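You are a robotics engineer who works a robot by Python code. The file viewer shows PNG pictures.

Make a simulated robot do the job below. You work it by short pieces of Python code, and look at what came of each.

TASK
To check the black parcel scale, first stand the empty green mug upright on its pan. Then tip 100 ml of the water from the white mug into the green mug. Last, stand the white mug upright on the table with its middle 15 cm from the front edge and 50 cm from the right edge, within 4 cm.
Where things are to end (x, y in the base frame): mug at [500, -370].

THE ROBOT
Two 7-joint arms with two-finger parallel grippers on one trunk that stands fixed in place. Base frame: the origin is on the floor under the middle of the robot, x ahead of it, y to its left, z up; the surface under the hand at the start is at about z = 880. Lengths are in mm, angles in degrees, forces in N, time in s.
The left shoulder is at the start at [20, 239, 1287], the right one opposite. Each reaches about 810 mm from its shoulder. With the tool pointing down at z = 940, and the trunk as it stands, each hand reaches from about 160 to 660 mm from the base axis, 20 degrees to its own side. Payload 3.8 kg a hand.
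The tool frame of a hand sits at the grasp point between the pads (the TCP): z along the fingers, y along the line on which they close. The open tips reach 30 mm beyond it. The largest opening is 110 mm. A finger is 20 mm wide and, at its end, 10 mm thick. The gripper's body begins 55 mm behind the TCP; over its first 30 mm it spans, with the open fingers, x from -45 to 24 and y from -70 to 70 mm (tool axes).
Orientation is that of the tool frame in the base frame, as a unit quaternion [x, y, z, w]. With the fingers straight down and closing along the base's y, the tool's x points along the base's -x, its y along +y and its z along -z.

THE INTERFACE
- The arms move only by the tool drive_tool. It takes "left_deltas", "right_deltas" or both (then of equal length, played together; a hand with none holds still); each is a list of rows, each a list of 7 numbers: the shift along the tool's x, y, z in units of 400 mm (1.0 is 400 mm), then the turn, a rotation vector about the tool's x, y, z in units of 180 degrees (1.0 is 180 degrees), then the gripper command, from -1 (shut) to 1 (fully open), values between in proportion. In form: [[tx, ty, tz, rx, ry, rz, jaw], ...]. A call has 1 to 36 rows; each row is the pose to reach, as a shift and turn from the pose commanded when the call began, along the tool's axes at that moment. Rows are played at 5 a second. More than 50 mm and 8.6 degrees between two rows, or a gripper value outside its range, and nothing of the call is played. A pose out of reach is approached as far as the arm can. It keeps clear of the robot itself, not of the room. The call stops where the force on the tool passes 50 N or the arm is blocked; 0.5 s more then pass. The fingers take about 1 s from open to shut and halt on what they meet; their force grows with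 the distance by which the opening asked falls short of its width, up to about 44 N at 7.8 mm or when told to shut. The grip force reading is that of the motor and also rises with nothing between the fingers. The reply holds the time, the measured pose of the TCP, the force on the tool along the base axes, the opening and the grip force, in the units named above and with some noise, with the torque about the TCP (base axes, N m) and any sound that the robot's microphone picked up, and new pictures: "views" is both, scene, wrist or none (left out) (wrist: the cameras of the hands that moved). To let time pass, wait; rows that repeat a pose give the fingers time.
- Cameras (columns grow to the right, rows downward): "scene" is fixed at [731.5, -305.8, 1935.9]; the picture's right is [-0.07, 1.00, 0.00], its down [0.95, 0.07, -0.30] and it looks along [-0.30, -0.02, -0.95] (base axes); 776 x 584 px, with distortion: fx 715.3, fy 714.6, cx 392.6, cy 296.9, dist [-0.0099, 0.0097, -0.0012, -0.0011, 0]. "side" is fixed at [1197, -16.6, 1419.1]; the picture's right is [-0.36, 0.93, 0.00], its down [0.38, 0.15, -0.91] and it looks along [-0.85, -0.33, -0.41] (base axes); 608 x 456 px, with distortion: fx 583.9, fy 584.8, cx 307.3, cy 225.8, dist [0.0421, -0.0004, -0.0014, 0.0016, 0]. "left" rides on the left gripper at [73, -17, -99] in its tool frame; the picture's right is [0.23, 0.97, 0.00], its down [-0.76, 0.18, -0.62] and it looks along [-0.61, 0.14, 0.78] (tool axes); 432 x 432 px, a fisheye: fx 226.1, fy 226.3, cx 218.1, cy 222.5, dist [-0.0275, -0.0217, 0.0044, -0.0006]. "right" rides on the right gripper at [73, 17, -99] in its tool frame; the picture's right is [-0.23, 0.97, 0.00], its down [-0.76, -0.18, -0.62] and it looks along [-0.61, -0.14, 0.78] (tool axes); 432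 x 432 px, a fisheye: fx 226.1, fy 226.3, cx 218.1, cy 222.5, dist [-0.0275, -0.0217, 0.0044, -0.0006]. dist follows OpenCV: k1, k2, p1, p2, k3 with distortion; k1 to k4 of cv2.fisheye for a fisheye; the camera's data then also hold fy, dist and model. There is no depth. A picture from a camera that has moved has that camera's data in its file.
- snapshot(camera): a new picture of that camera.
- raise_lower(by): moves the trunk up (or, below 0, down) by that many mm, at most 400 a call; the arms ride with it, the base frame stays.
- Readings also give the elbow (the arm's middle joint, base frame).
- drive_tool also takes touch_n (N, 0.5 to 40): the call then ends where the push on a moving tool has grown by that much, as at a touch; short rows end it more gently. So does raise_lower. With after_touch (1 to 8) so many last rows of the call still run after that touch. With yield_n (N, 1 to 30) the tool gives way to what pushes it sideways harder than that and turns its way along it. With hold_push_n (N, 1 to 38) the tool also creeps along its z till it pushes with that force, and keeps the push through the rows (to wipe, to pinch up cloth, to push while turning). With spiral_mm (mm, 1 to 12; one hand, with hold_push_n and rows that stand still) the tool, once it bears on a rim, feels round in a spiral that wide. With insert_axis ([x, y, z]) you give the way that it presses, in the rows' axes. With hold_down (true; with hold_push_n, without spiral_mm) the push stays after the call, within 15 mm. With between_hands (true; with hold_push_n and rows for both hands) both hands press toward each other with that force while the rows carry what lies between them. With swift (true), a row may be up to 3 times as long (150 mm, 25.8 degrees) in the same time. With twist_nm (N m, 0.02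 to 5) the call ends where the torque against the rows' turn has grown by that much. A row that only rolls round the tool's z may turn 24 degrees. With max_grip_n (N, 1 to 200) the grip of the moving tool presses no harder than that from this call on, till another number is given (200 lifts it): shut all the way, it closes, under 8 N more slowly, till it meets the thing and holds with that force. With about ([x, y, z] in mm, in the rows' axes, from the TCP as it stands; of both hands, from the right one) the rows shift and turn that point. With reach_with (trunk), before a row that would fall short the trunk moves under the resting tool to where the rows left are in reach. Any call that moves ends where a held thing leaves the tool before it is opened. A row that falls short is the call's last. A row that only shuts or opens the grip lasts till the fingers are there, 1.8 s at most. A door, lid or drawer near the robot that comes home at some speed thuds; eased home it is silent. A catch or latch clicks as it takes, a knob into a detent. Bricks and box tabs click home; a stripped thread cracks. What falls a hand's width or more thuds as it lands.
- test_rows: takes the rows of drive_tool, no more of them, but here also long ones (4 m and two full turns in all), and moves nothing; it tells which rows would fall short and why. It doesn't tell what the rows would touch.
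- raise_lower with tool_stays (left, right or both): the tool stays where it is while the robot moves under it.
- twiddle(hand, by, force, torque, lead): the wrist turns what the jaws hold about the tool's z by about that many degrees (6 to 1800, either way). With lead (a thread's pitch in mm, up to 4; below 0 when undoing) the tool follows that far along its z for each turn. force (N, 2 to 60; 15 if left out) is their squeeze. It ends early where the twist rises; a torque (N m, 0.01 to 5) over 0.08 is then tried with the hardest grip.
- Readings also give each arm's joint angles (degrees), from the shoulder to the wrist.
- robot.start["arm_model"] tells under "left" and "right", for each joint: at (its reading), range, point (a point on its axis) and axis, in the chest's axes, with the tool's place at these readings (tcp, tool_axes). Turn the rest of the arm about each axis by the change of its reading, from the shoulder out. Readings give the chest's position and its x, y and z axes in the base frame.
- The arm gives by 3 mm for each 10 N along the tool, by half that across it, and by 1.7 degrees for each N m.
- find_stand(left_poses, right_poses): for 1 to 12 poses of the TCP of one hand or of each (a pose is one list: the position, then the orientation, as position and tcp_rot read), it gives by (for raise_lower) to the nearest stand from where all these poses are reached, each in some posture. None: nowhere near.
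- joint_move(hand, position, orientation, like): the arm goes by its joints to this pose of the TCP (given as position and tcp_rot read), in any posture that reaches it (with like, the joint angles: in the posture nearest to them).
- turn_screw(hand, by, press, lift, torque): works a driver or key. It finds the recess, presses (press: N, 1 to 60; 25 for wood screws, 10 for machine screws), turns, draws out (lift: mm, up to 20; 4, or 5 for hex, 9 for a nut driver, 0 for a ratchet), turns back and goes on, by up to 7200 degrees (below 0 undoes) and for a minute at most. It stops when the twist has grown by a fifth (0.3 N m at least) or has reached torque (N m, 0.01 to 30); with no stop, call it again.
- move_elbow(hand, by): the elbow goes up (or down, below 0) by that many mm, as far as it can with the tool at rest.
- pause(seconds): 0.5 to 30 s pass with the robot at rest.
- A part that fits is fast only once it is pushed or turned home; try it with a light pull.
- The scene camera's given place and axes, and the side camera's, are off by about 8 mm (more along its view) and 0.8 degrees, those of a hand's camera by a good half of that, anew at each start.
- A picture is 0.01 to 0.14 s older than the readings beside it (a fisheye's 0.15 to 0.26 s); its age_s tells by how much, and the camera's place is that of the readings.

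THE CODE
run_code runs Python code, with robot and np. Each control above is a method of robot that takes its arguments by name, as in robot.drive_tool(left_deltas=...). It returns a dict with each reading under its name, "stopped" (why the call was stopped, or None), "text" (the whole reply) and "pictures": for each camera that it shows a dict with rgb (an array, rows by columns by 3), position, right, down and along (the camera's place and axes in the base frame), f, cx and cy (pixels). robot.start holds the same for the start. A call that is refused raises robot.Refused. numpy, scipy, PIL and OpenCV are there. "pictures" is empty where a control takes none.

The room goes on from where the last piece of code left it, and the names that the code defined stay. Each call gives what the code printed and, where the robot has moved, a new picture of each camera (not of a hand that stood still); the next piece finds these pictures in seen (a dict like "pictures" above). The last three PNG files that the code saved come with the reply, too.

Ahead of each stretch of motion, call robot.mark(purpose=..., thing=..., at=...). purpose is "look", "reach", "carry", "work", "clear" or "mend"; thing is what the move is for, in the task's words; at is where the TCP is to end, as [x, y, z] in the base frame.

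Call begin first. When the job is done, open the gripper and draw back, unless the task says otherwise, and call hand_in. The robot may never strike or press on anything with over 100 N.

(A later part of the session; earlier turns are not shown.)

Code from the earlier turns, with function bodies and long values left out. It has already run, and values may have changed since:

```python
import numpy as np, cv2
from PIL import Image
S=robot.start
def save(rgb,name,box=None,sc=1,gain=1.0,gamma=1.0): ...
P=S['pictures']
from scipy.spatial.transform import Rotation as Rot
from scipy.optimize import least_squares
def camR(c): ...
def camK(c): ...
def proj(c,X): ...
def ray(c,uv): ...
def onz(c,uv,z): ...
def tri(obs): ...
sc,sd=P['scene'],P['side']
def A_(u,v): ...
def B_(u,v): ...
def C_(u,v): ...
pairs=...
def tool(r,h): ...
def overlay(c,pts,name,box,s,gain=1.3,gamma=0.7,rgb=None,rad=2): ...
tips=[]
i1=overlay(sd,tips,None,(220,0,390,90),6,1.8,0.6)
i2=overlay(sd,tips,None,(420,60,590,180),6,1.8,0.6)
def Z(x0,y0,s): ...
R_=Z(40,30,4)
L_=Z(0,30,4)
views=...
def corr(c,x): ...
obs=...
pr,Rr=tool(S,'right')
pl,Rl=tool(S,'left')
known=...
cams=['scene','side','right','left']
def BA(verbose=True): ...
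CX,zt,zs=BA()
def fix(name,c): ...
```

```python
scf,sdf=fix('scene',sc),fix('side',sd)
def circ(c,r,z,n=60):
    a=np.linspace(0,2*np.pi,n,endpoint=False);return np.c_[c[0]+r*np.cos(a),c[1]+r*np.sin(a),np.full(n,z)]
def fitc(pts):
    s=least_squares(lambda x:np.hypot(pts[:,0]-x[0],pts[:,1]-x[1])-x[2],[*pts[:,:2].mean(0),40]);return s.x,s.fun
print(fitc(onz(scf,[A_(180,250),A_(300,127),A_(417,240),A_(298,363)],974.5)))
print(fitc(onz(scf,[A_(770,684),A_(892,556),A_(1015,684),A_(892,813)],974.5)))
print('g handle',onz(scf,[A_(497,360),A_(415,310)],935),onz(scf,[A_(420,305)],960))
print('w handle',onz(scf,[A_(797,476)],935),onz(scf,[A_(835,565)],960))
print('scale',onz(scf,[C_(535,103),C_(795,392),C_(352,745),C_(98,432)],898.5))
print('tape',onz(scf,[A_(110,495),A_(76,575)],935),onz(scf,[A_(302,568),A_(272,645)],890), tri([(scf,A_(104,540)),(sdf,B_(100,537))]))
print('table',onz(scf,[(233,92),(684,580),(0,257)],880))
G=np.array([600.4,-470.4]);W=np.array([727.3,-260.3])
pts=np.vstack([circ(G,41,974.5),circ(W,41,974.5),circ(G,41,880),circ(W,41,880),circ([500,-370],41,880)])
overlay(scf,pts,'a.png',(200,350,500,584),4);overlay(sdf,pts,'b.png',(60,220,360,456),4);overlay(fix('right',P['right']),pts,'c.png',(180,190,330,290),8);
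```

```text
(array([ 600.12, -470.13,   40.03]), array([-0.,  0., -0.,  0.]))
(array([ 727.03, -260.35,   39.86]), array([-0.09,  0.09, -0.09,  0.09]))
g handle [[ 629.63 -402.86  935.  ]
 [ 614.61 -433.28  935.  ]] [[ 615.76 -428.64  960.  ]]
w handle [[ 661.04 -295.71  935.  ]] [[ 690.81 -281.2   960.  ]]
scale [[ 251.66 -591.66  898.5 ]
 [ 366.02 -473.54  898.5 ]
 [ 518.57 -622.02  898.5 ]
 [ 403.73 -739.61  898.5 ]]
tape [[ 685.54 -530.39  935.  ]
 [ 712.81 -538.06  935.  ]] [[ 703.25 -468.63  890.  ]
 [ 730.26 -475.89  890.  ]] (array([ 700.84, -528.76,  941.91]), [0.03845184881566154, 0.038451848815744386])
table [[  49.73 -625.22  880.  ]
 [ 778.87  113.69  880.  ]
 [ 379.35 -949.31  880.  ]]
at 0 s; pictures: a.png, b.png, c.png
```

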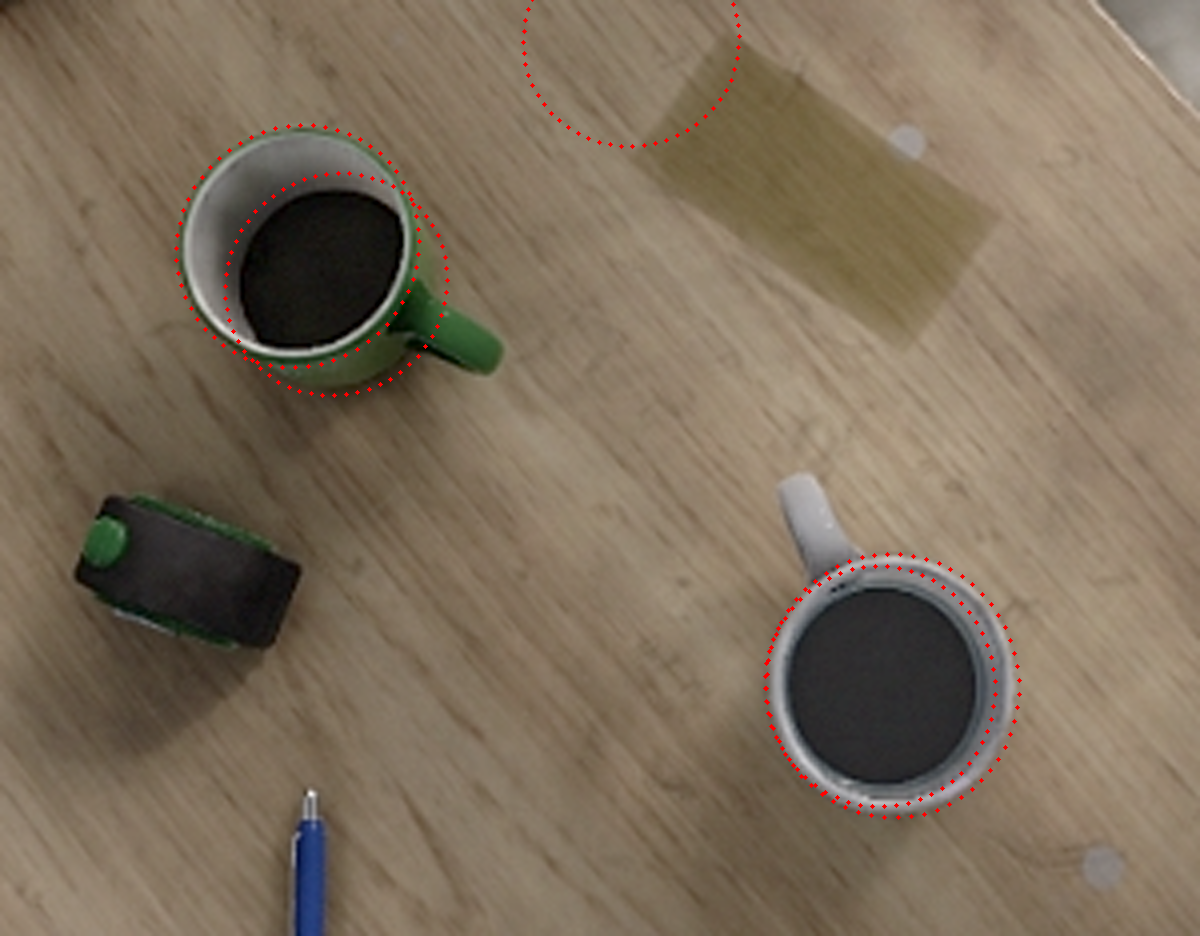

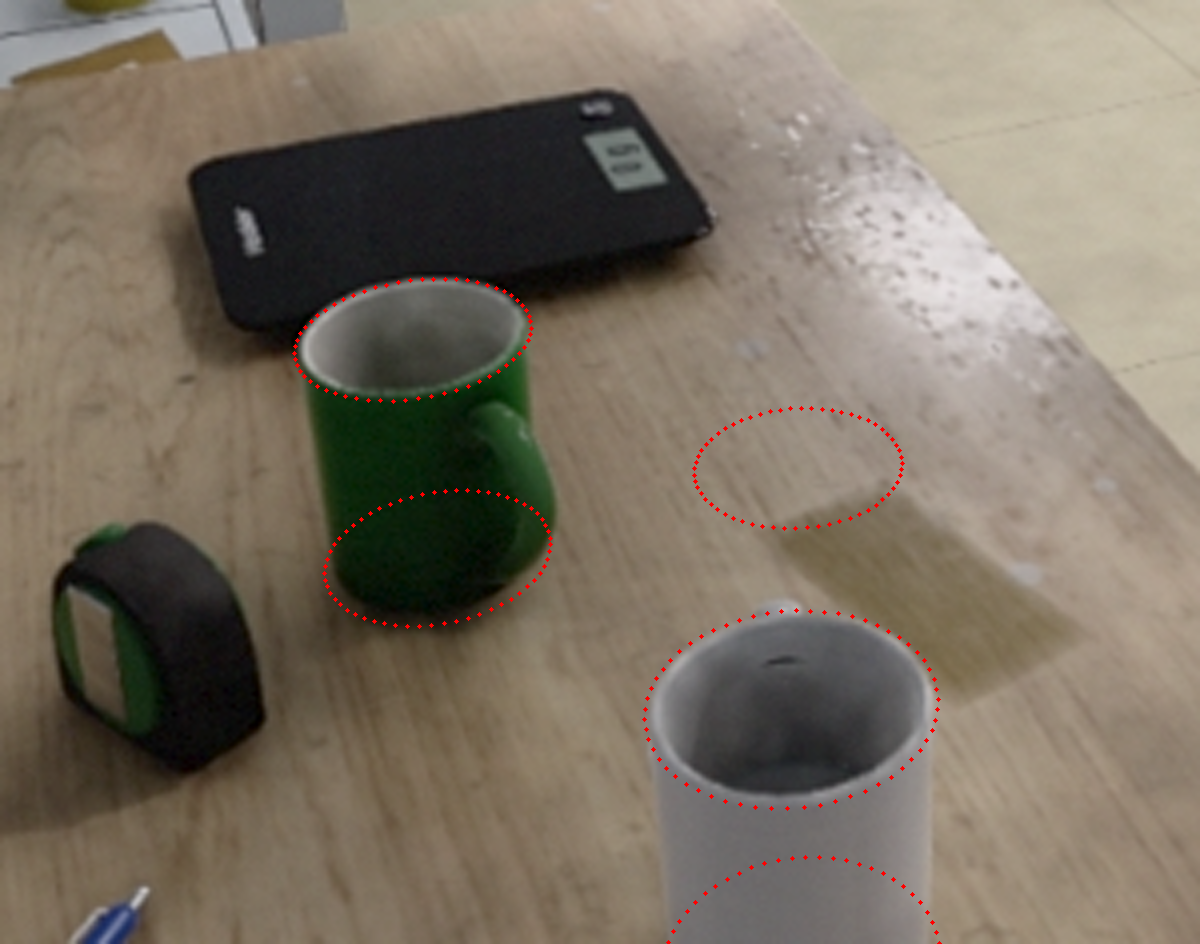

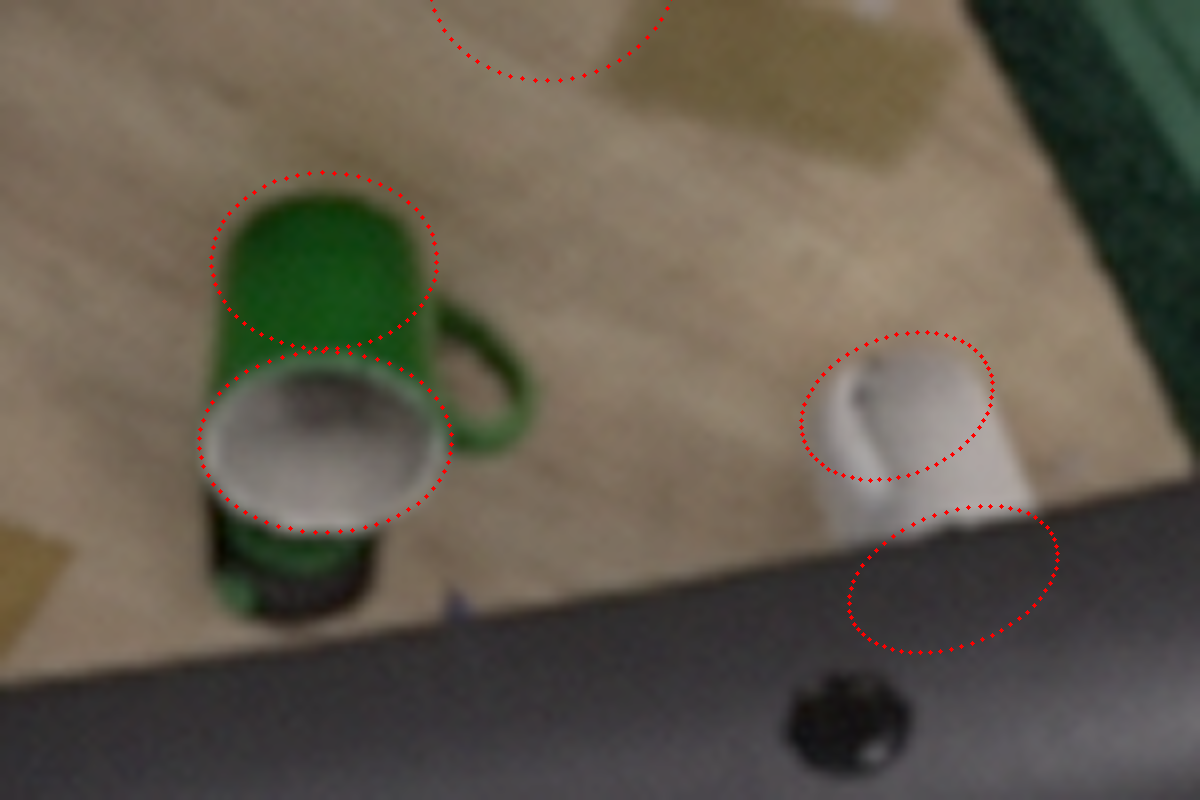

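```python
def avg(cam,n=8):
    ims=[]
    for i in range(n):
        r=robot.snapshot(camera=cam);c=r['pictures'][cam];ims.append(c['rgb'].astype(np.float32))
    c=dict(c);c['rgb']=np.mean(ims,0);return fix(cam,c)
sda=avg('side',6);ra=avg('right',4);la=avg('left',4)
G=np.array([600.3,-470.2]);W=np.array([727.1,-260.3])
pts=np.vstack([circ(W,36,z,40) for z in (974.5,930,920,910)])
overlay(sda,pts,'a.png',(205,360,315,456),10)
def handle(c,ang):
    t=np.radians(np.linspace(-90,90,13));r=40+35*np.cos(t);z=880+50+36*np.sin(t)
    return np.c_[c[0]+r*np.cos(np.radians(ang)),c[1]+r*np.sin(np.radians(ang)),z]
h=handle(G,67)
i1=overlay(sda,h,None,(150,300,210,380),8);i2=overlay(ra,h,None,(200,200,260,280),8);i3=overlay(la,h,None,(12,140,72,220),8)
Image.fromarray(np.hstack([i1,i2,i3])).save('b.png')
# shelf post: vertical line seen in scene and side
for z in (900,1000,1100,1200,1300): print(z,onz(scf,[(128,165),(60,75),(8,0)],z)[:,:2].ravel())
d=ray(sdf,[(146,226),(118,0)]);print([sdf['position']+d[i]*t for i in (0,1) for t in (1300,1400,1500)])
print(robot.snapshot(camera='scene')['text'])
```

```text
900 [  212.27  -769.26    53.48  -915.56   -90.3  -1039.2 ]
1000 [ 262.21 -725.01  118.61 -857.32  -11.42 -969.13]
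1100 [ 312.16 -680.76  183.74 -799.08   67.47 -899.07]
1200 [ 362.1  -636.52  248.87 -740.84  146.35 -829.  ]
1300 [ 412.04 -592.27  314.   -682.6   225.23 -758.94]
[array([ 253.1 , -754.49,  905.52]), array([ 180.59, -811.03,  866.2 ]), array([ 108.08, -867.57,  826.87]), array([ 171.38, -817.06, 1348.22]), array([  92.59, -878.42, 1342.95]), array([  13.79, -939.77, 1337.68])]
taken
at 0 s; pictures: a.png, b.png
```

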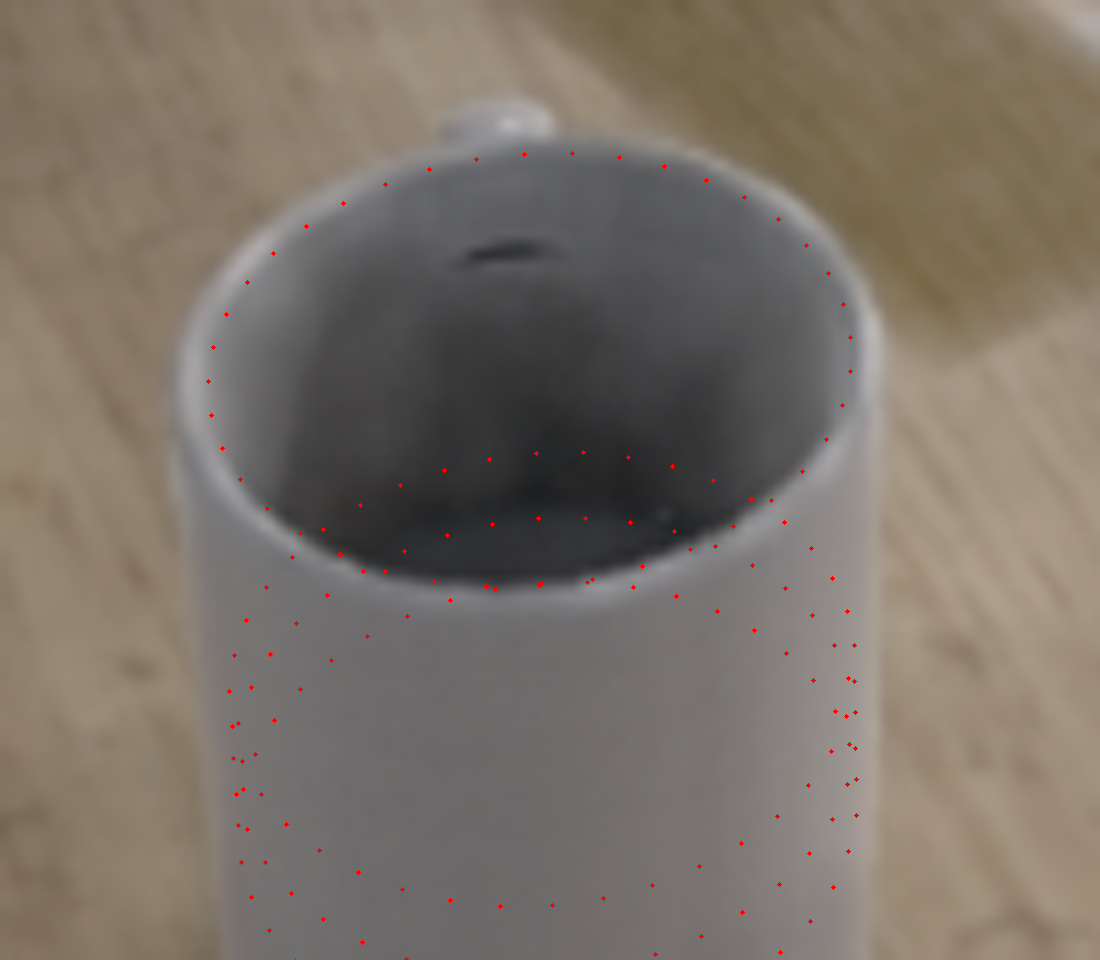

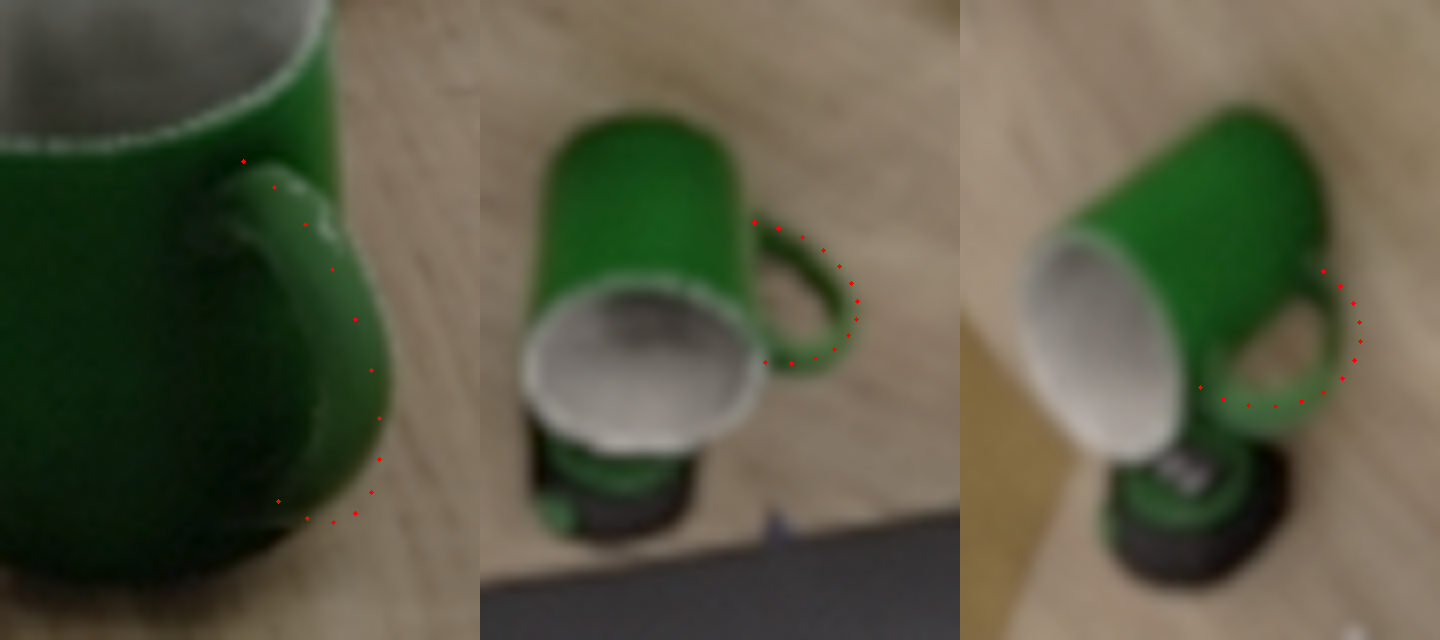

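```python
AM=S['arm_model']['right'];q0=np.array(AM['at']);RG=np.array(AM['range']);PT=np.array(AM['point']);AX=np.array(AM['axis']);AX/=np.linalg.norm(AX,axis=1)[:,None]
def fk(q,cz):
    R=np.eye(3);t=np.array([0,0,cz],float);ps=[];axs=[]
    for i in range(7):
        ps.append(R@PT[i]+t);axs.append(R@AX[i])
        Ri=Rot.from_rotvec(AX[i]*np.radians(q[i]-q0[i])).as_matrix()
        t=t+R@(PT[i]-Ri@PT[i]);R=R@Ri
    return R@np.array(AM['tcp'])+t,R@Rot.from_matrix(np.array(AM['tool_axes']).T).as_matrix(),np.array(ps),np.array(axs)
def ik(q,p,R,cz,n=25,k=0.02):
    q=np.array(q,float)
    for it in range(n):
        pp,RR,ps,axs=fk(q,cz)
        e=np.r_[(p-pp)/300,Rot.from_matrix(R@RR.T).as_rotvec()]
        J=np.vstack([np.cross(axs,pp-ps).T/300,axs.T]);Ji=J.T@np.linalg.inv(J@J.T+1e-4*np.eye(6))
        u=(q-RG.mean(1))/(np.ptp(RG,axis=1)/2)
        dq=Ji@e-(np.eye(7)-Ji@J)@(k*u**5)*(it<n-4)
        q=np.clip(q+np.degrees(np.clip(dq,-.2,.2)),RG[:,0],RG[:,1])
    return q,np.linalg.norm(e)
def Rz(a): return Rot.from_euler('z',a,degrees=True).as_matrix()
def ori(psi,th):
    t=np.radians(th);z=np.array([np.cos(t),0,-np.sin(t)]);y=np.array([0,1.,0])
    return Rz(psi)@np.c_[np.cross(y,z),y,z]
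def grasp(c,zb,psi,th,h,cc):
    R=ori(psi,th);return np.array([c[0],c[1],zb+h])-cc*R[:,2],R
def dirv(a): return np.array([np.cos(np.radians(a)),np.sin(np.radians(a)),0])
def interp(a,b,n):
    rv=Rot.from_matrix(b[1]@a[1].T).as_rotvec()
    return [(a[0]+(b[0]-a[0])*s,Rot.from_rotvec(rv*s).as_matrix()@a[1]) for s in np.linspace(0,1,n+1)[1:]]
GS=np.array([398.,-619.])
def pourpose(psi,th,h,cc,pd,tilt,back,up):
    d=dirv(pd);lip=np.r_[GS,898.5+95+up]-back*d
    p,R=grasp((lip-39*d)[:2],lip[2]-95,psi,th,h,cc)
    T=Rot.from_rotvec(np.cross([0,0,1],d)*np.radians(tilt)).as_matrix()
    return lip+T@(p-lip),T@R
def box(x,y,z,s=5):
    return np.array(np.meshgrid(*[np.linspace(a,b,int(abs(b-a)/s)+2) for a,b in(x,y,z)])).reshape(3,-1).T
def handpts(w):
    return {'fing':np.vstack([box((-10,10),(s*w/2,s*(w/2+10)),(0,30),2) for s in(-1,1)]+[box((-10,10),(s*w/2,s*(w/2+15)),(-55,3),2) for s in(-1,1)]),
            'body':box((-45,24),(-64,64),(-125,-55)),'cam':box((24,95),(-10,42),(-125,-80))}
def dcyl(X,c,r,z0,z1):
    dr=np.hypot(X[:,0]-c[0],X[:,1]-c[1])-r;dz=np.maximum(X[:,2]-z1,z0-X[:,2])
    return np.where((dr>0)&(dz>0),np.hypot(dr,dz),np.maximum(dr,dz)).min()
disp=np.array([[310.4,-576.3,898.5],[293.3,-558.7,898.5],[336.1,-515.9,898.5],[353.5,-533.1,898.5]])
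def losd(X,c):
    o=[]
    for D in disp:
        d=c['position']-D;d/=np.linalg.norm(d);o.append(np.linalg.norm(np.cross(X-D,d),axis=1).min())
    return min(o)
HP=handpts(80)
for cz in (1287,1187):
  for psi,pd in ((-20,-20),(-20,25),(-20,45),(-20,70),(-35,30)):
    print('--',cz,psi,pd)
    keys=[('start',(pr+[0,0,cz-1287],Rr)),('g',grasp(G,880,25,45,65,5)),('gs',grasp(GS,898.5,-20,45,65,5)),('w',grasp(W,880,28,40,65,10)),('p0',pourpose(psi,40,65,10,pd,0,60,30)),('p55',pourpose(psi,40,65,10,pd,55,18,25)),('p80',pourpose(psi,40,65,10,pd,82,15,20))]
    q=q0
    for (n0,a),(n1,b) in zip(keys,keys[1:]):
        for pp,RR in interp(a,b,8): q,e=ik(q,pp,RR,cz,12)
        ps=fk(q,cz)[2];X={k:v@b[1].T+b[0] for k,v in HP.items()}
        if n1[0]=='p' or pd==-20: print(n1,q.round(0),round(e,3),'el',ps[3].round(0),'wr',ps[5].round(0),{k:round(dcyl(v,GS,40,898,993.5)) for k,v in X.items()},'los',round(losd(np.vstack(list(X.values())),scf)))
```

```text
-- 1287 -20 -20
g [ -66.  109.   67.   62.  -13.   65. -172.] 2.069 el [ 145. -534. 1330.] wr [ 433. -614. 1352.] {'fing': 157, 'body': 101, 'cam': 56} los 57
gs [ -54.  130.  -26.   97.  -44.  -32. -168.] 0.0 el [ 196. -494. 1381.] wr [ 268. -572. 1101.] {'fing': 0, 'body': 11, 'cam': 39} los 1
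w [ -66.  147.   24.   64. -103.  -16. -131.] 1.089 el [ 284. -404. 1375.] wr [ 552. -403. 1242.] {'fing': 377, 'body': 315, 'cam': 292} los 252
p0 [ -50.  136.  -44.  119.  -45.  -58. -169.] 0.0 el [ 200. -476. 1413.] wr [ 161. -533. 1122.] {'fing': 47, 'body': 110, 'cam': 149} los 0
p55 [ -51.  147.  -39.   85. -164.  -45.  -39.] 0.087 el [ 236. -430. 1434.] wr [ 339. -613. 1221.] {'fing': 35, 'body': 101, 'cam': 138} los 4
p80 [ -66.  147.  -37.   48. -164.  -88.  -31.] 0.238 el [ 268. -429. 1371.] wr [ 442. -650. 1271.] {'fing': 41, 'body': 86, 'cam': 143} los 9
-- 1287 -20 25
p0 [ -42.  127.  -48.  104.  -58.  -47. -162.] 0.0 el [ 153. -510. 1404.] wr [ 164. -608. 1122.] {'fing': 12, 'body': 88, 'cam': 123} los 56
p55 [ -60.  147.  -43.  108.  -31.   -2. -172.] 0.675 el [ 255. -431. 1400.] wr [ 226. -563. 1133.] {'fing': 5, 'body': 62, 'cam': 107} los 5
p80 [ -53.  142.   -9.   90.  -89.   61. -152.] 0.0 el [ 239. -442. 1413.] wr [ 409. -495. 1173.] {'fing': 13, 'body': 44, 'cam': 103} los 0
-- 1287 -20 45
p0 [ -40.  123.  -45.   96.  -64.  -39. -158.] 0.0 el [ 137. -521. 1394.] wr [ 184. -637. 1122.] {'fing': 5, 'body': 69, 'cam': 103} los 78
p55 [ -66.  147.  -43.  115.    7.  -27. -172.] 1.148 el [ 266. -431. 1373.] wr [ 179. -541. 1109.] {'fing': -4, 'body': 43, 'cam': 85} los 4
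p80 [ -66.  147.  -41.  110.  -10.    2. -150.] 1.687 el [ 267. -431. 1372.] wr [ 203. -547. 1104.] {'fing': 5, 'body': 23, 'cam': 79} los 0
-- 1287 -20 70
p0 [ -41.  119.  -37.   86.  -71.  -30. -152.] 0.0 el [ 130. -530. 1376.] wr [ 220. -660. 1122.] {'fing': 5, 'body': 41, 'cam': 73} los 85
p55 [ -66.  147.  -41.  107.   11.  -61. -172.] 0.917 el [ 266. -431. 1372.] wr [ 214. -559. 1108.] {'fing': -5, 'body': 15, 'cam': 53} los 6
p80 [ -66.  147.  -34.  104.   38.  -80. -172.] 1.533 el [ 269. -428. 1371.] wr [ 255. -545. 1096.] {'fing': 0, 'body': 0, 'cam': 48} los 0
-- 1287 -35 30
p0 [ -48.  133.  -43.  108.  -36.  -46. -163.] 0.0 el [ 187. -489. 1407.] wr [ 187. -581. 1122.] {'fing': 5, 'body': 69, 'cam': 103} los 61
p55 [ -66.  147.  -41.  114.   16.   -8. -172.] 1.264 el [ 266. -431. 1372.] wr [ 186. -536. 1104.] {'fing': -4, 'body': 43, 'cam': 85} los 0
p80 [ -59.  144.   -8.   96. -108.   69. -124.] 0.0 el [ 256. -432. 1396.] wr [ 388. -465. 1130.] {'fing': 5, 'body': 23, 'cam': 79} los 0
-- 1187 -20 -20
g [ -66.  110.   73.   71.  -42.   43. -172.] 1.259 el [ 148. -533. 1234.] wr [ 442. -560. 1279.] {'fing': 157, 'body': 101, 'cam': 56} los 57
gs [ -45.   70.   43.  105. -124.   49. -152.] 0.0 el [ -30. -549. 1107.] wr [ 268. -572. 1101.] {'fing': 0, 'body': 11, 'cam': 39} los 1
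w [ -66.  147.   22.   58. -137.  -17.  -90.] 0.61 el [ 284. -405. 1274.] wr [ 558. -430. 1158.] {'fing': 377, 'body': 315, 'cam': 292} los 252
p0 [ -48.   46.   60.  127. -126.   60. -161.] 0.0 el [-123. -489. 1040.] wr [ 161. -533. 1122.] {'fing': 47, 'body': 110, 'cam': 149} los 0
p55 [ -44.   93.   50.   86.  -87.  101. -162.] 0.0 el [  59. -560. 1200.] wr [ 353. -603. 1232.] {'fing': 35, 'body': 101, 'cam': 138} los 4
p80 [ -63.  118.   45.   49.  -67.  115. -172.] 0.126 el [ 179. -515. 1244.] wr [ 450. -638. 1218.] {'fing': 41, 'body': 86, 'cam': 143} los 9
-- 1187 -20 25
p0 [  36.  121.  -76.  111. -158.    6.  -92.] 0.0 el [ -58. -530. 1306.] wr [ 164. -608. 1122.] {'fing': 12, 'body': 88, 'cam': 123} los 56
p55 [ -46.  147.  -48.  114. -162.  -10.  -45.] 0.936 el [ 218. -433. 1354.] wr [ 215. -558. 1082.] {'fing': 5, 'body': 62, 'cam': 107} los 5
p80 [ -57.  147.  -53.  105. -164.  -44.   -9.] 1.681 el [ 246. -434. 1312.] wr [ 200. -606. 1071.] {'fing': 13, 'body': 44, 'cam': 103} los 0
-- 1187 -20 45
p0 [  29.  118.  -70.  102. -142.    1. -105.] 0.0 el [ -32. -536. 1303.] wr [ 184. -637. 1122.] {'fing': 5, 'body': 69, 'cam': 103} los 78
p55 [ -16.  133.  -29.  112. -127.   47. -125.] 0.0 el [ 104. -484. 1382.] wr [ 302. -519. 1160.] {'fing': -4, 'body': 43, 'cam': 85} los 4
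p80 [ -32.  138.  -16.  109. -125.   69. -136.] 0.0 el [ 169. -461. 1370.] wr [ 348. -473. 1130.] {'fing': 5, 'body': 23, 'cam': 79} los 0
-- 1187 -20 70
p0 [   9.  116.  -55.   93. -129.   -4. -112.] 0.0 el [  18. -540. 1307.] wr [ 220. -660. 1122.] {'fing': 5, 'body': 41, 'cam': 73} los 85
p55 [  27.  105.  -54.  114. -164.   60. -130.] 0.068 el [   7. -556. 1251.] wr [ 268. -528. 1107.] {'fing': -5, 'body': 15, 'cam': 53} los 6
p80 [ -40.  138.  -27.  115. -164.   76.  -95.] 0.061 el [ 189. -463. 1349.] wr [ 280. -494. 1066.] {'fing': 0, 'body': 0, 'cam': 48} los 0
-- 1187 -35 30
p0 [ -44.   52.   58.  114. -134.   62. -152.] 0.0 el [ -93. -507. 1046.] wr [ 187. -581. 1122.] {'fing': 5, 'body': 69, 'cam': 103} los 61
p55 [ -47.   88.   44.  110. -142.   99. -152.] 0.0 el [  40. -562. 1176.] wr [ 331. -497. 1160.] {'fing': -4, 'body': 43, 'cam': 85} los 0
p80 [ -42.  114.   17.  102. -130.  102. -150.] 0.0 el [ 132. -531. 1271.] wr [ 388. -465. 1130.] {'fing': 5, 'body': 23, 'cam': 79} los 0
at 0 s; pictures: none, as the robot has not moved
```

```python
def ori(psi,th):
    t=np.radians(th);z=np.array([np.cos(t),0,-np.sin(t)]);y=np.array([0,-1.,0])
    return Rz(psi)@np.c_[np.cross(y,z),y,z]
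def ik(q,p,R,cz,n=25):
    q=np.array(q,float)
    def f(x):
        pp,RR,ps,axs=fk(x,cz);u=(x-RG.mean(1))/(np.ptp(RG,axis=1)/2)
        return np.r_[(p-pp),300*Rot.from_matrix(R@RR.T).as_rotvec(),0.05*(x-q),2*u**4]
    s=least_squares(f,np.clip(q,RG[:,0]+.1,RG[:,1]-.1),bounds=(RG[:,0],RG[:,1]),max_nfev=n)
    return s.x,np.linalg.norm(s.fun[:6])
def rows_from(cur,poses,jaw):
    p0,R0=cur;jaw=np.broadcast_to(jaw,len(poses))
    return [[*map(float,R0.T@(p-p0)/400),*map(float,Rot.from_matrix(R0.T@R).as_rotvec()/np.pi),float(j)] for (p,R),j in zip(poses,jaw)]
POST=np.array([187,-797.])
for cz in (1227,):
  for psi,pd in ((0,0),(10,10),(0,20),(20,0)):
    print('--',cz,psi,pd)
    a=(35,58,16)
    keys=[('start',(pr+[0,0,cz-1287],Rr)),('g',grasp(G,880,25,50,62,8)),('gs',grasp(GS,898.5,-10,50,62,8)),('w',grasp(W,880,24,*a)),('p0',pourpose(psi,*a,pd,0,60,30)),('p55',pourpose(psi,*a,pd,55,18,25)),('p80',pourpose(psi,*a,pd,84,15,20))]
    q=q0
    for (n0,a_),(n1,b) in zip(keys,keys[1:]):
        for pp,RR in interp(a_,b,5): q,e=ik(q,pp,RR,cz,10)
        ps=fk(q,cz)[2];X={k:v@b[1].T+b[0] for k,v in HP.items()}
        if n1[0]=='p' or (psi,pd)==(0,0): print(n1,q.round(0),round(e,1),'el',ps[3].round(0),'wr',ps[5].round(0),{k:round(dcyl(v,GS,40,898,993.5)) for k,v in X.items()},'los',round(losd(np.vstack(list(X.values())),scf)))
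    if (psi,pd)==(10,10): print(robot.test_rows(right_deltas=rows_from((pr,Rr),[k[1] for k in keys[1:]],1))['text'])
```

```text
-- 1227 0 0
g [ -66.  142.    1.   69.   45.   27. -101.] 16.6 el [ 264. -437. 1303.] wr [ 473. -517. 1104.] {'fing': 158, 'body': 89, 'cam': 154} los 75
gs [ -17.  114.  -33.   98.   37.   -1. -100.] 0.0 el [  77. -540. 1331.] wr [ 273. -597. 1112.] {'fing': 0, 'body': 12, 'cam': 50} los 1
w [-66. 147.  24.  82. -60.  -8.   6.] 95.7 el [ 284. -404. 1315.] wr [ 503. -344. 1121.] {'fing': 367, 'body': 292, 'cam': 340} los 255
p0 [-19. 126. -63. 108. -87. -50.  20.] 0.0 el [  87. -515. 1382.] wr [ 130. -619. 1105.] {'fing': 51, 'body': 116, 'cam': 140} los 30
p55 [ -40.  147.  -45.   84. -164.  -48.  116.] 19.0 el [ 204. -432. 1411.] wr [ 322. -637. 1227.] {'fing': 39, 'body': 107, 'cam': 132} los 28
p80 [ -66.  147.  -47.   45. -164.  -90.  125.] 55.4 el [ 265. -433. 1314.] wr [ 424. -675. 1242.] {'fing': 47, 'body': 105, 'cam': 99} los 30
-- 1227 10 10
p0 [ -24.  123.  -62.   96. -102.  -56.   29.] 0.0 el [  95. -522. 1364.] wr [ 134. -665. 1105.] {'fing': 51, 'body': 116, 'cam': 140} los 43
p55 [ -41.  147.  -45.   82. -164.  -49.  106.] 11.9 el [ 207. -432. 1407.] wr [ 325. -643. 1231.] {'fing': 39, 'body': 107, 'cam': 132} los 40
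p80 [ -66.  147.  -48.   45. -164.  -87.  115.] 65.6 el [ 264. -433. 1314.] wr [ 421. -678. 1246.] {'fing': 47, 'body': 105, 'cam': 99} los 30
right hand would fall short: row 1, 2, 3, 4, 6 (row 1: joint 1 at its end (1 is at the shoulder); short by 72.0 mm and 23.0 degrees; another posture of the arm reaches the last pose; with reach_with the robot looks for a place from which the rows are in reach)
-- 1227 0 20
p0 [-22. 124. -62.  99. -92. -50.  27.] 0.0 el [  91. -521. 1369.] wr [ 136. -653. 1105.] {'fing': 36, 'body': 111, 'cam': 137} los 49
p55 [ -37.  147.  -46.   93. -164.  -25.  104.] 40.3 el [ 194. -432. 1420.] wr [ 297. -619. 1210.] {'fing': 25, 'body': 96, 'cam': 126} los 47
p80 [ -66.  147.  -51.   46. -164.  -72.  113.] 123.0 el [ 263. -434. 1315.] wr [ 411. -685. 1248.] {'fing': 33, 'body': 88, 'cam': 95} los 5
-- 1227 20 0
p0 [ -25.  123.  -61.   93. -111.  -61.   30.] 0.0 el [  98. -524. 1358.] wr [ 140. -677. 1105.] {'fing': 36, 'body': 111, 'cam': 135} los 39
p55 [ -50.  145.  -48.   71. -153.  -71.   98.] 0.0 el [ 225. -441. 1375.] wr [ 333. -677. 1227.] {'fing': 25, 'body': 96, 'cam': 119} los 39
p80 [ -66.  147.  -44.   47. -164.  -98.  116.] 17.8 el [ 266. -432. 1313.] wr [ 427. -668. 1228.] {'fing': 33, 'body': 88, 'cam': 91} los 37
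at 0 s; pictures: scene, side
```

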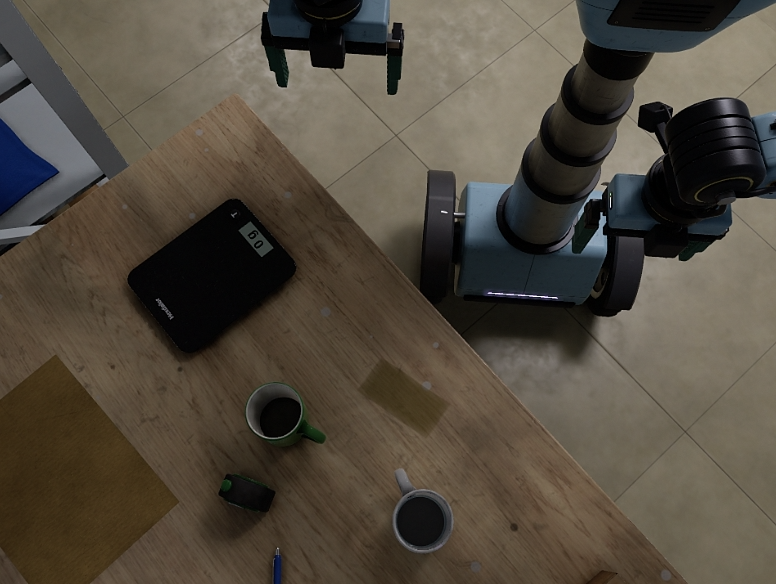

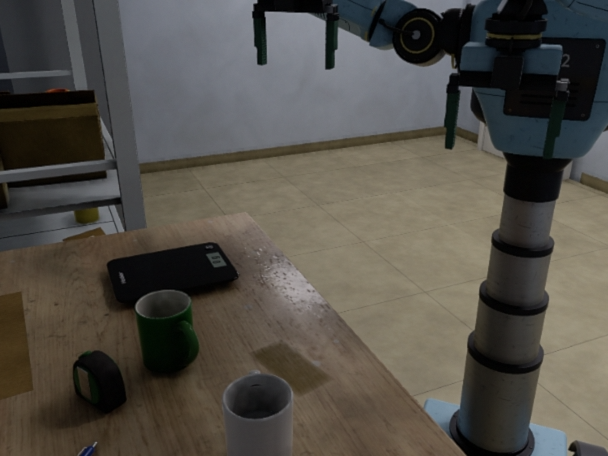

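```python
def ik_sw(p,R,cz,sw):
    """sw: 0 = elbow straight down, 90 = elbow out to the right"""
    sh=np.array([20,-238.8,cz]);w=p-190*R[:,2];n=(w-sh)/np.linalg.norm(w-sh)
    dn=np.array([0,0,-1.])+n*n[2];dn/=np.linalg.norm(dn);out=np.cross(dn,n)
    e=np.cos(np.radians(sw))*dn+np.sin(np.radians(sw))*out
    def f(x):
        _,_,ps,_=fk(np.r_[x,0,0,0],cz);v=ps[3]-sh;v=v-n*(v@n)
        return np.r_[ps[5]-w,100*(v/np.linalg.norm(v)-e)]
    best=min((least_squares(f,x0,bounds=([-66,-23,-147,2],[170,90,147,144])) for x0 in([40,40,0,60],[20,50,-40,90])),key=lambda s:s.cost)
    o=[]
    for x0 in([-60,60,0],[100,-60,0],[60,60,0],[-100,-60,0]):
        s=least_squares(lambda y:(fk(np.r_[best.x,y],cz)[1]-R).ravel(),x0);y=(s.x+180)%360-180
        if s.cost<1e-5 and not any(np.abs(y-k[4:]).max()<1 for k in o):o.append(np.r_[best.x,y])
    return sorted(o,key=lambda k:-k[5]),best.cost
a=(35,58,16)
keys=[('g',grasp(G,880,25,50,62,8)),('gs',grasp(GS,898.5,-10,50,62,8)),('w',grasp(W,880,24,*a)),('p0',pourpose(0,*a,0,0,60,30)),('p55',pourpose(0,*a,0,55,18,25)),('p80',pourpose(0,*a,0,82,15,20)),('end',grasp([503,-372],880,0,*a))]
for cz in(1287,1207):
  print('cz',cz)
  for n,(p,R) in keys:
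    for sw in(30,60,85):
        o,c=ik_sw(p,R,cz,sw);print(n,sw,round(c,1),o[0].round(0),o[-1][4:].round(0),fk(o[0],cz)[2][3].round(0))
```

```text
cz 1287
g 30 0.0 [  37.   34.   -2.   54. -123.   66.  -47.] [ 57. -66. 133.] [ 205. -420. 1092.]
g 60 0.0 [  42.   47.  -33.   54. -100.   53.  -41.] [ 80. -53. 138.] [ 195. -463. 1132.]
g 85 0.0 [ 55.  54. -65.  54. -77.  42. -42.] [103. -42. 138.] [ 200. -484. 1176.]
gs 30 0.0 [  -2.   34.   38.   92. -136.   73.  -21.] [ 44. -73. 159.] [  35. -436. 1030.]
gs 60 0.0 [ -17.   52.   27.   92. -123.   56.   -5.] [ 57. -56. 175.] [ -10. -501. 1099.]
gs 85 0.0 [ -31.   68.   21.   92. -114.   39.    7.] [  66.  -39. -173.] [ -14. -541. 1177.]
w 30 0.0 [  51.   16.  -23.   38. -119.   37.  -41.] [ 61. -37. 138.] [ 279. -317. 1109.]
w 60 0.0 [ 57.  23. -53.  38. -96.  27. -36.] [ 84. -27. 144.] [ 285. -345. 1133.]
w 85 0.0 [ 64.  26. -81.  38. -70.  19. -39.] [110. -19. 141.] [ 294. -356. 1161.]
p0 30 0.0 [ -17.   25.   61.  102. -111.   73.  -46.] [ 69. -73. 134.] [ -49. -398. 1014.]
p0 60 0.0 [-39.  37.  52. 102. -96.  50. -39.] [ 84. -50. 141.] [-118. -453. 1088.]
p0 85 0.0 [-59.  49.  49. 102. -80.  30. -40.] [100. -30. 140.] [-135. -498. 1171.]
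p55 30 0.0 [  15.   48.   29.   87. -144.  123.  -26.] [  36. -123.  154.] [  98. -488. 1095.]
p55 60 0.0 [   0.   66.   19.   87. -116.  106.  -11.] [  64. -106.  169.] [  49. -537. 1165.]
p55 85 0.0 [-19.  82.  19.  87. -98.  89.  -6.] [ 82. -89. 174.] [  34. -559. 1243.]
p80 30 0.0 [  41.   48.    5.   61. -164.  135.  -35.] [  16. -135.  145.] [ 185. -479. 1145.]
p80 60 0.0 [  46.   62.  -25.   61. -127.  126.  -18.] [  53. -126.  162.] [ 156. -517. 1192.]
p80 85 0.0 [  67.   70.  -67.   61. -103.  114.  -12.] [  77. -114.  168.] [ 148. -533. 1246.]
end 30 0.0 [  -2.   24.    5.  108. -157.   52.    4.] [  23.  -52. -176.] [  42. -375.  994.]
end 60 0.0 [   1.   48.  -15.  108. -163.   43.   36.] [  17.  -43. -144.] [  52. -472. 1065.]
end 85 0.0 [  19.   65.  -46.  108. -173.   39.   67.] [   7.  -39. -113.] [  90. -521. 1144.]
cz 1207
g 30 0.0 [  40.   38.   -2.   64. -124.   76.  -39.] [ 56. -76. 141.] [ 207. -435. 1030.]
g 60 0.0 [  46.   52.  -32.   64. -101.   61.  -32.] [ 79. -61. 148.] [ 189. -484. 1079.]
g 85 0.0 [ 64.  60. -69.  64. -81.  47. -32.] [ 99. -47. 148.] [ 189. -505. 1136.]
gs 30 0.0 [   1.   40.   40.   99. -134.   84.  -14.] [ 46. -84. 166.] [  45. -461.  973.]
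gs 60 0.0 [ -20.   58.   35.   99. -119.   65.   -0.] [ 61. -65. 180.] [ -10. -521. 1050.]
gs 85 0.0 [ -47.   72.   42.   99. -109.   47.   10.] [  71.  -47. -170.] [ -22. -552. 1138.]
w 30 0.0 [  51.   20.  -22.   54. -129.   48.  -26.] [ 51. -48. 154.] [ 275. -338. 1033.]
w 60 0.0 [  59.   30.  -52.   54. -110.   36.  -16.] [ 70. -36. 164.] [ 279. -380. 1073.]
w 85 0.0 [ 71.  34. -81.  54. -92.  24. -12.] [ 88. -24. 168.] [ 288. -397. 1119.]
p0 30 0.0 [ -18.   32.   65.  109. -109.   81.  -35.] [ 71. -80. 145.] [ -47. -430.  954.]
p0 60 0.0 [-44.  42.  62. 109. -95.  56. -29.] [ 85. -56. 151.] [-123. -475. 1038.]
p0 85 13.3 [-66.  50.  64. 109. -83.  37. -29.] [ 97. -37. 151.] [-144. -504. 1120.]
p55 30 0.0 [  24.   55.   26.   87. -138.  131.  -23.] [  42. -131.  157.] [ 115. -509. 1056.]
p55 60 0.0 [   7.   73.   19.   87. -110.  113.   -9.] [  70. -113.  171.] [  58. -550. 1126.]
p55 85 0.2 [-66.  87.  72.  87. -91.  96.  -5.] [ 89. -96. 175.] [  35. -562. 1204.]
p80 30 0.0 [  51.   51.   -1.   62. -163.  143.  -37.] [  17. -143.  143.] [ 196. -490. 1104.]
p80 60 0.0 [  60.   65.  -34.   62. -123.  134.  -18.] [  57. -134.  162.] [ 161. -525. 1153.]
p80 85 0.0 [ 89.  72. -83.  62. -98. 121. -12.] [  82. -121.  168.] [ 148. -536. 1208.]
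end 30 0.0 [   3.   28.    7.  117. -155.   66.    7.] [  25.  -66. -173.] [  66. -393.  926.]
end 60 0.0 [   4.   53.  -11.  117. -155.   55.   35.] [  25.  -55. -145.] [  64. -492. 1009.]
end 85 0.0 [  24.   71.  -43.  117. -160.   46.   61.] [  20.  -46. -119.] [  90. -538. 1103.]
at 0 s; pictures: none, as the robot has not moved
```

```python
def handpts(w):
    wr=box((-42,42),(-42,42),(-235,-120),6);wr=wr[np.hypot(wr[:,0],wr[:,1])<43]
    return {'fing':np.vstack([box((-10,10),(s*w/2,s*(w/2+10)),(0,30),2) for s in(-1,1)]+[box((-10,10),(s*w/2,s*(w/2+15)),(-55,3),2) for s in(-1,1)]),
            'body':np.vstack([box((-25,25),(-60,60),(-122,-55)),box((-45,0),(-19,19),(-122,-55))]),'cam':box((40,100),(-2,38),(-135,-88)),'wr':wr}
HP=handpts(80)
def quick(p,R,cz,sw):
    sh=np.array([20,-238.8,cz]);w=p-190*R[:,2];D=np.linalg.norm(w-sh);n=(w-sh)/D
    dn=np.array([0,0,-1.])+n*n[2];dn/=np.linalg.norm(dn);e=np.cos(np.radians(sw))*dn+np.sin(np.radians(sw))*np.cross(dn,n)
    l=(324**2-299**2+D*D)/(2*D);el=sh+l*n+np.sqrt(max(324**2-l*l,0))*e
    return np.degrees(np.arccos((w-el)@R[:,2]/np.linalg.norm(w-el))),w,el
GS=np.array([400.,-621.])
for a in((35,58,16),(25,62,16)):
 for psi in(-20,-10,0,10,20):
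  for be in(30,45,60,75):
    pd=psi+be;o=[];cl=[]
    for t in(50,65,80):
        p,R=pourpose(psi,*a,pd,t,18,24);X=np.vstack(list(HP.values()))@R.T+p
        o.append((round(quick(p,R,1270,55)[0]),round(losd(X,scf))));cl.append(round(dcyl(X,GS,40,898,993.5)))
    w=quick(*pourpose(psi,*a,pd,0,50,30),1270,55)[1]
    print(a[0],psi,pd,'q6,los',o,'clear',cl,'post',round(np.linalg.norm(w[:2]-POST)))
```

```text
35 -20 10 q6,los [(101, 27), (113, 18), (122, 1)] clear [16, 23, 29] post 221
35 -20 25 q6,los [(92, 30), (104, 16), (112, 0)] clear [7, 13, 20] post 198
35 -20 40 q6,los [(79, 32), (88, 17), (95, 1)] clear [-1, 6, 14] post 177
35 -20 55 q6,los [(63, 32), (69, 7), (73, 0)] clear [-5, 1, 8] post 161
35 -10 20 q6,los [(96, 40), (108, 29), (118, 2)] clear [16, 23, 29] post 179
35 -10 35 q6,los [(85, 41), (96, 32), (105, 8)] clear [7, 13, 20] post 156
35 -10 50 q6,los [(71, 44), (79, 14), (85, 0)] clear [-1, 6, 14] post 138
35 -10 65 q6,los [(54, 44), (57, 19), (60, 0)] clear [-5, 1, 8] post 125
35 0 30 q6,los [(91, 52), (103, 41), (112, 13)] clear [16, 23, 29] post 136
35 0 45 q6,los [(79, 53), (89, 28), (97, 12)] clear [7, 13, 20] post 115
35 0 60 q6,los [(64, 55), (70, 23), (75, 0)] clear [-1, 6, 14] post 99
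35 0 75 q6,los [(46, 56), (47, 29), (47, 1)] clear [-5, 1, 8] post 92
35 10 40 q6,los [(87, 65), (98, 46), (106, 27)] clear [16, 23, 29] post 92
35 10 55 q6,los [(74, 65), (82, 29), (89, 4)] clear [7, 13, 20] post 74
35 10 70 q6,los [(59, 65), (61, 31), (64, 1)] clear [-1, 6, 14] post 65
35 10 85 q6,los [(42, 65), (39, 37), (36, 11)] clear [-5, 1, 8] post 70
35 20 50 q6,los [(84, 75), (92, 42), (100, 24)] clear [16, 23, 29] post 50
35 20 65 q6,los [(71, 70), (75, 35), (80, 1)] clear [7, 13, 20] post 41
35 20 80 q6,los [(56, 69), (55, 39), (55, 10)] clear [-1, 6, 14] post 50
35 20 95 q6,los [(42, 71), (35, 45), (28, 22)] clear [-5, 1, 8] post 69
25 -20 10 q6,los [(91, 33), (105, 23), (116, 9)] clear [13, 20, 26] post 230
25 -20 25 q6,los [(81, 35), (94, 26), (105, 10)] clear [3, 9, 16] post 207
25 -20 40 q6,los [(67, 37), (77, 19), (86, 1)] clear [-5, 1, 9] post 185
25 -20 55 q6,los [(50, 38), (55, 21), (60, 0)] clear [-6, -1, 7] post 167
25 -10 20 q6,los [(86, 43), (100, 36), (111, 21)] clear [13, 20, 26] post 186
25 -10 35 q6,los [(75, 48), (87, 32), (97, 10)] clear [3, 9, 16] post 163
25 -10 50 q6,los [(59, 49), (68, 29), (75, 1)] clear [-5, 1, 9] post 143
25 -10 65 q6,los [(41, 50), (44, 31), (47, 4)] clear [-6, -1, 7] post 128
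25 0 30 q6,los [(82, 54), (95, 49), (106, 35)] clear [13, 20, 26] post 141
25 0 45 q6,los [(69, 61), (80, 39), (89, 2)] clear [3, 9, 16] post 119
25 0 60 q6,los [(53, 61), (59, 37), (65, 6)] clear [-5, 1, 9] post 101
25 0 75 q6,los [(36, 61), (36, 41), (36, 16)] clear [-6, -1, 7] post 90
25 10 40 q6,los [(79, 65), (90, 53), (100, 26)] clear [13, 20, 26] post 95
25 10 55 q6,los [(66, 74), (73, 45), (81, 9)] clear [3, 9, 16] post 74
25 10 70 q6,los [(51, 73), (53, 45), (56, 15)] clear [-5, 1, 9] post 60
25 10 85 q6,los [(37, 72), (32, 52), (28, 30)] clear [-6, -1, 7] post 59
25 20 50 q6,los [(77, 76), (86, 55), (94, 17)] clear [13, 20, 26] post 48
25 20 65 q6,los [(65, 82), (69, 49), (74, 17)] clear [3, 9, 16] post 31
25 20 80 q6,los [(52, 84), (49, 54), (48, 27)] clear [-5, 1, 9] post 33
25 20 95 q6,los [(42, 83), (35, 64), (27, 44)] clear [-6, -1, 7] post 51
at 0 s; pictures: none, as the robot has not moved
```

```python
gp,gR=grasp(G,880,25,45,62,8)
pre=gp-125*gR[:,2]
for sw in(50,60,70,80):
    o,c=ik_sw(pre,gR,1287.2,sw);print(sw,o[0].round(0))
qpre=ik_sw(pre,gR,1287.2,65)[0][0]
for s in np.linspace(0,1,9):
    p,R,ps,_=fk(q0+(qpre-q0)*s,1287.2);print(p.round(0),R[:,2],ps[3].round(0),ps[5].round(0))
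print(pre,Rot.from_matrix(gR).as_quat())
a=(28,63,16)
L=lambda pr_:[*map(float,pr_[0]),*map(float,Rot.from_matrix(pr_[1]).as_quat())]
print(robot.find_stand(right_poses=[L(k) for k in[(gp,gR),grasp(GS,898.5,-10,45,62,8),grasp(W,880,20,*a),pourpose(5,*a,40,50,18,24),pourpose(5,*a,40,82,18,24),grasp([503,-372],880,5,*a)]])['text'])
```

```text
50 [  18.   53.    3.   81. -104.   67.  -36.]
60 [ 18.  59.  -5.  81. -97.  61. -35.]
70 [ 21.  66. -15.  81. -90.  54. -34.]
80 [ 27.  71. -29.  81. -82.  47. -35.]
[ 274. -398. 1293.] [ 0. -0. -1.] [  26. -543. 1399.] [ 274. -398. 1483.]
[ 311. -413. 1278.] [ 0.11  0.13 -0.99] [  31. -552. 1368.] [ 290. -437. 1466.]
[ 348. -432. 1260.] [ 0.22  0.23 -0.95] [  38. -558. 1336.] [ 306. -475. 1440.]
[ 383. -451. 1237.] [ 0.32  0.29 -0.9 ] [  46. -561. 1303.] [ 321. -507. 1408.]
[ 415. -471. 1207.] [ 0.41  0.33 -0.85] [  55. -560. 1271.] [ 337. -534. 1368.]
[ 445. -488. 1172.] [ 0.49  0.35 -0.8 ] [  65. -556. 1240.] [ 352. -554. 1324.]
[ 472. -502. 1131.] [ 0.56  0.34 -0.76] [  75. -548. 1209.] [ 367. -567. 1275.]
[ 495. -509. 1085.] [ 0.6   0.33 -0.73] [  87. -537. 1180.] [ 380. -571. 1223.]
[ 515. -510. 1036.] [ 0.64  0.3  -0.71] [  98. -522. 1152.] [ 393. -567. 1170.]
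[ 515.07 -509.95 1036.05] [ 0.9   0.2   0.37 -0.08]
by: -200.0
at 0 s; pictures: scene, side
```

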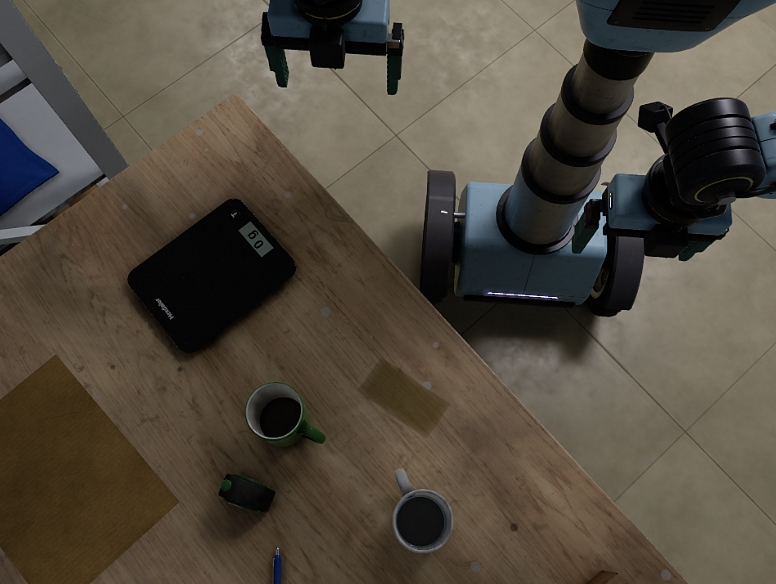

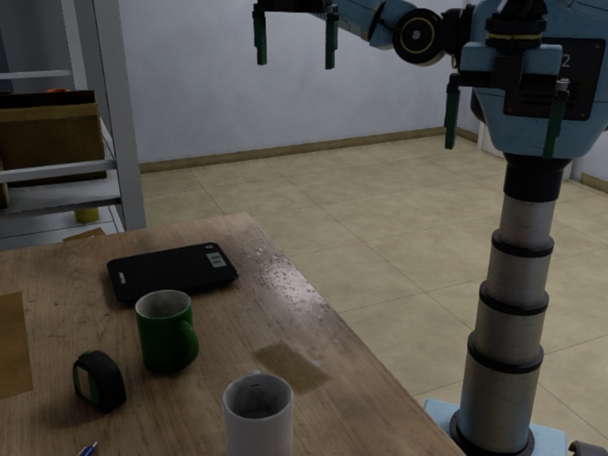

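```python
ks=dict(pre=(pre,gR),g=(gp,gR),gs=grasp(GS,898.5,-10,45,62,8),w=grasp(W,880,20,*a),w10=grasp(W,880,10,*a),p50=pourpose(5,*a,40,50,18,24),p82=pourpose(5,*a,40,82,18,24),end=grasp([503,-372],880,5,*a))
for n,k in ks.items(): print(n,robot.find_stand(right_poses=[L(k)])['text'])
```

```text
pre by: -100.0
g by: -200.0
gs by: 0.0
w by: -200.0
w10 by: -200.0
p50 by: 0.0
p82 by: 0.0
end by: 0.0
at 0 s; pictures: scene, side
```

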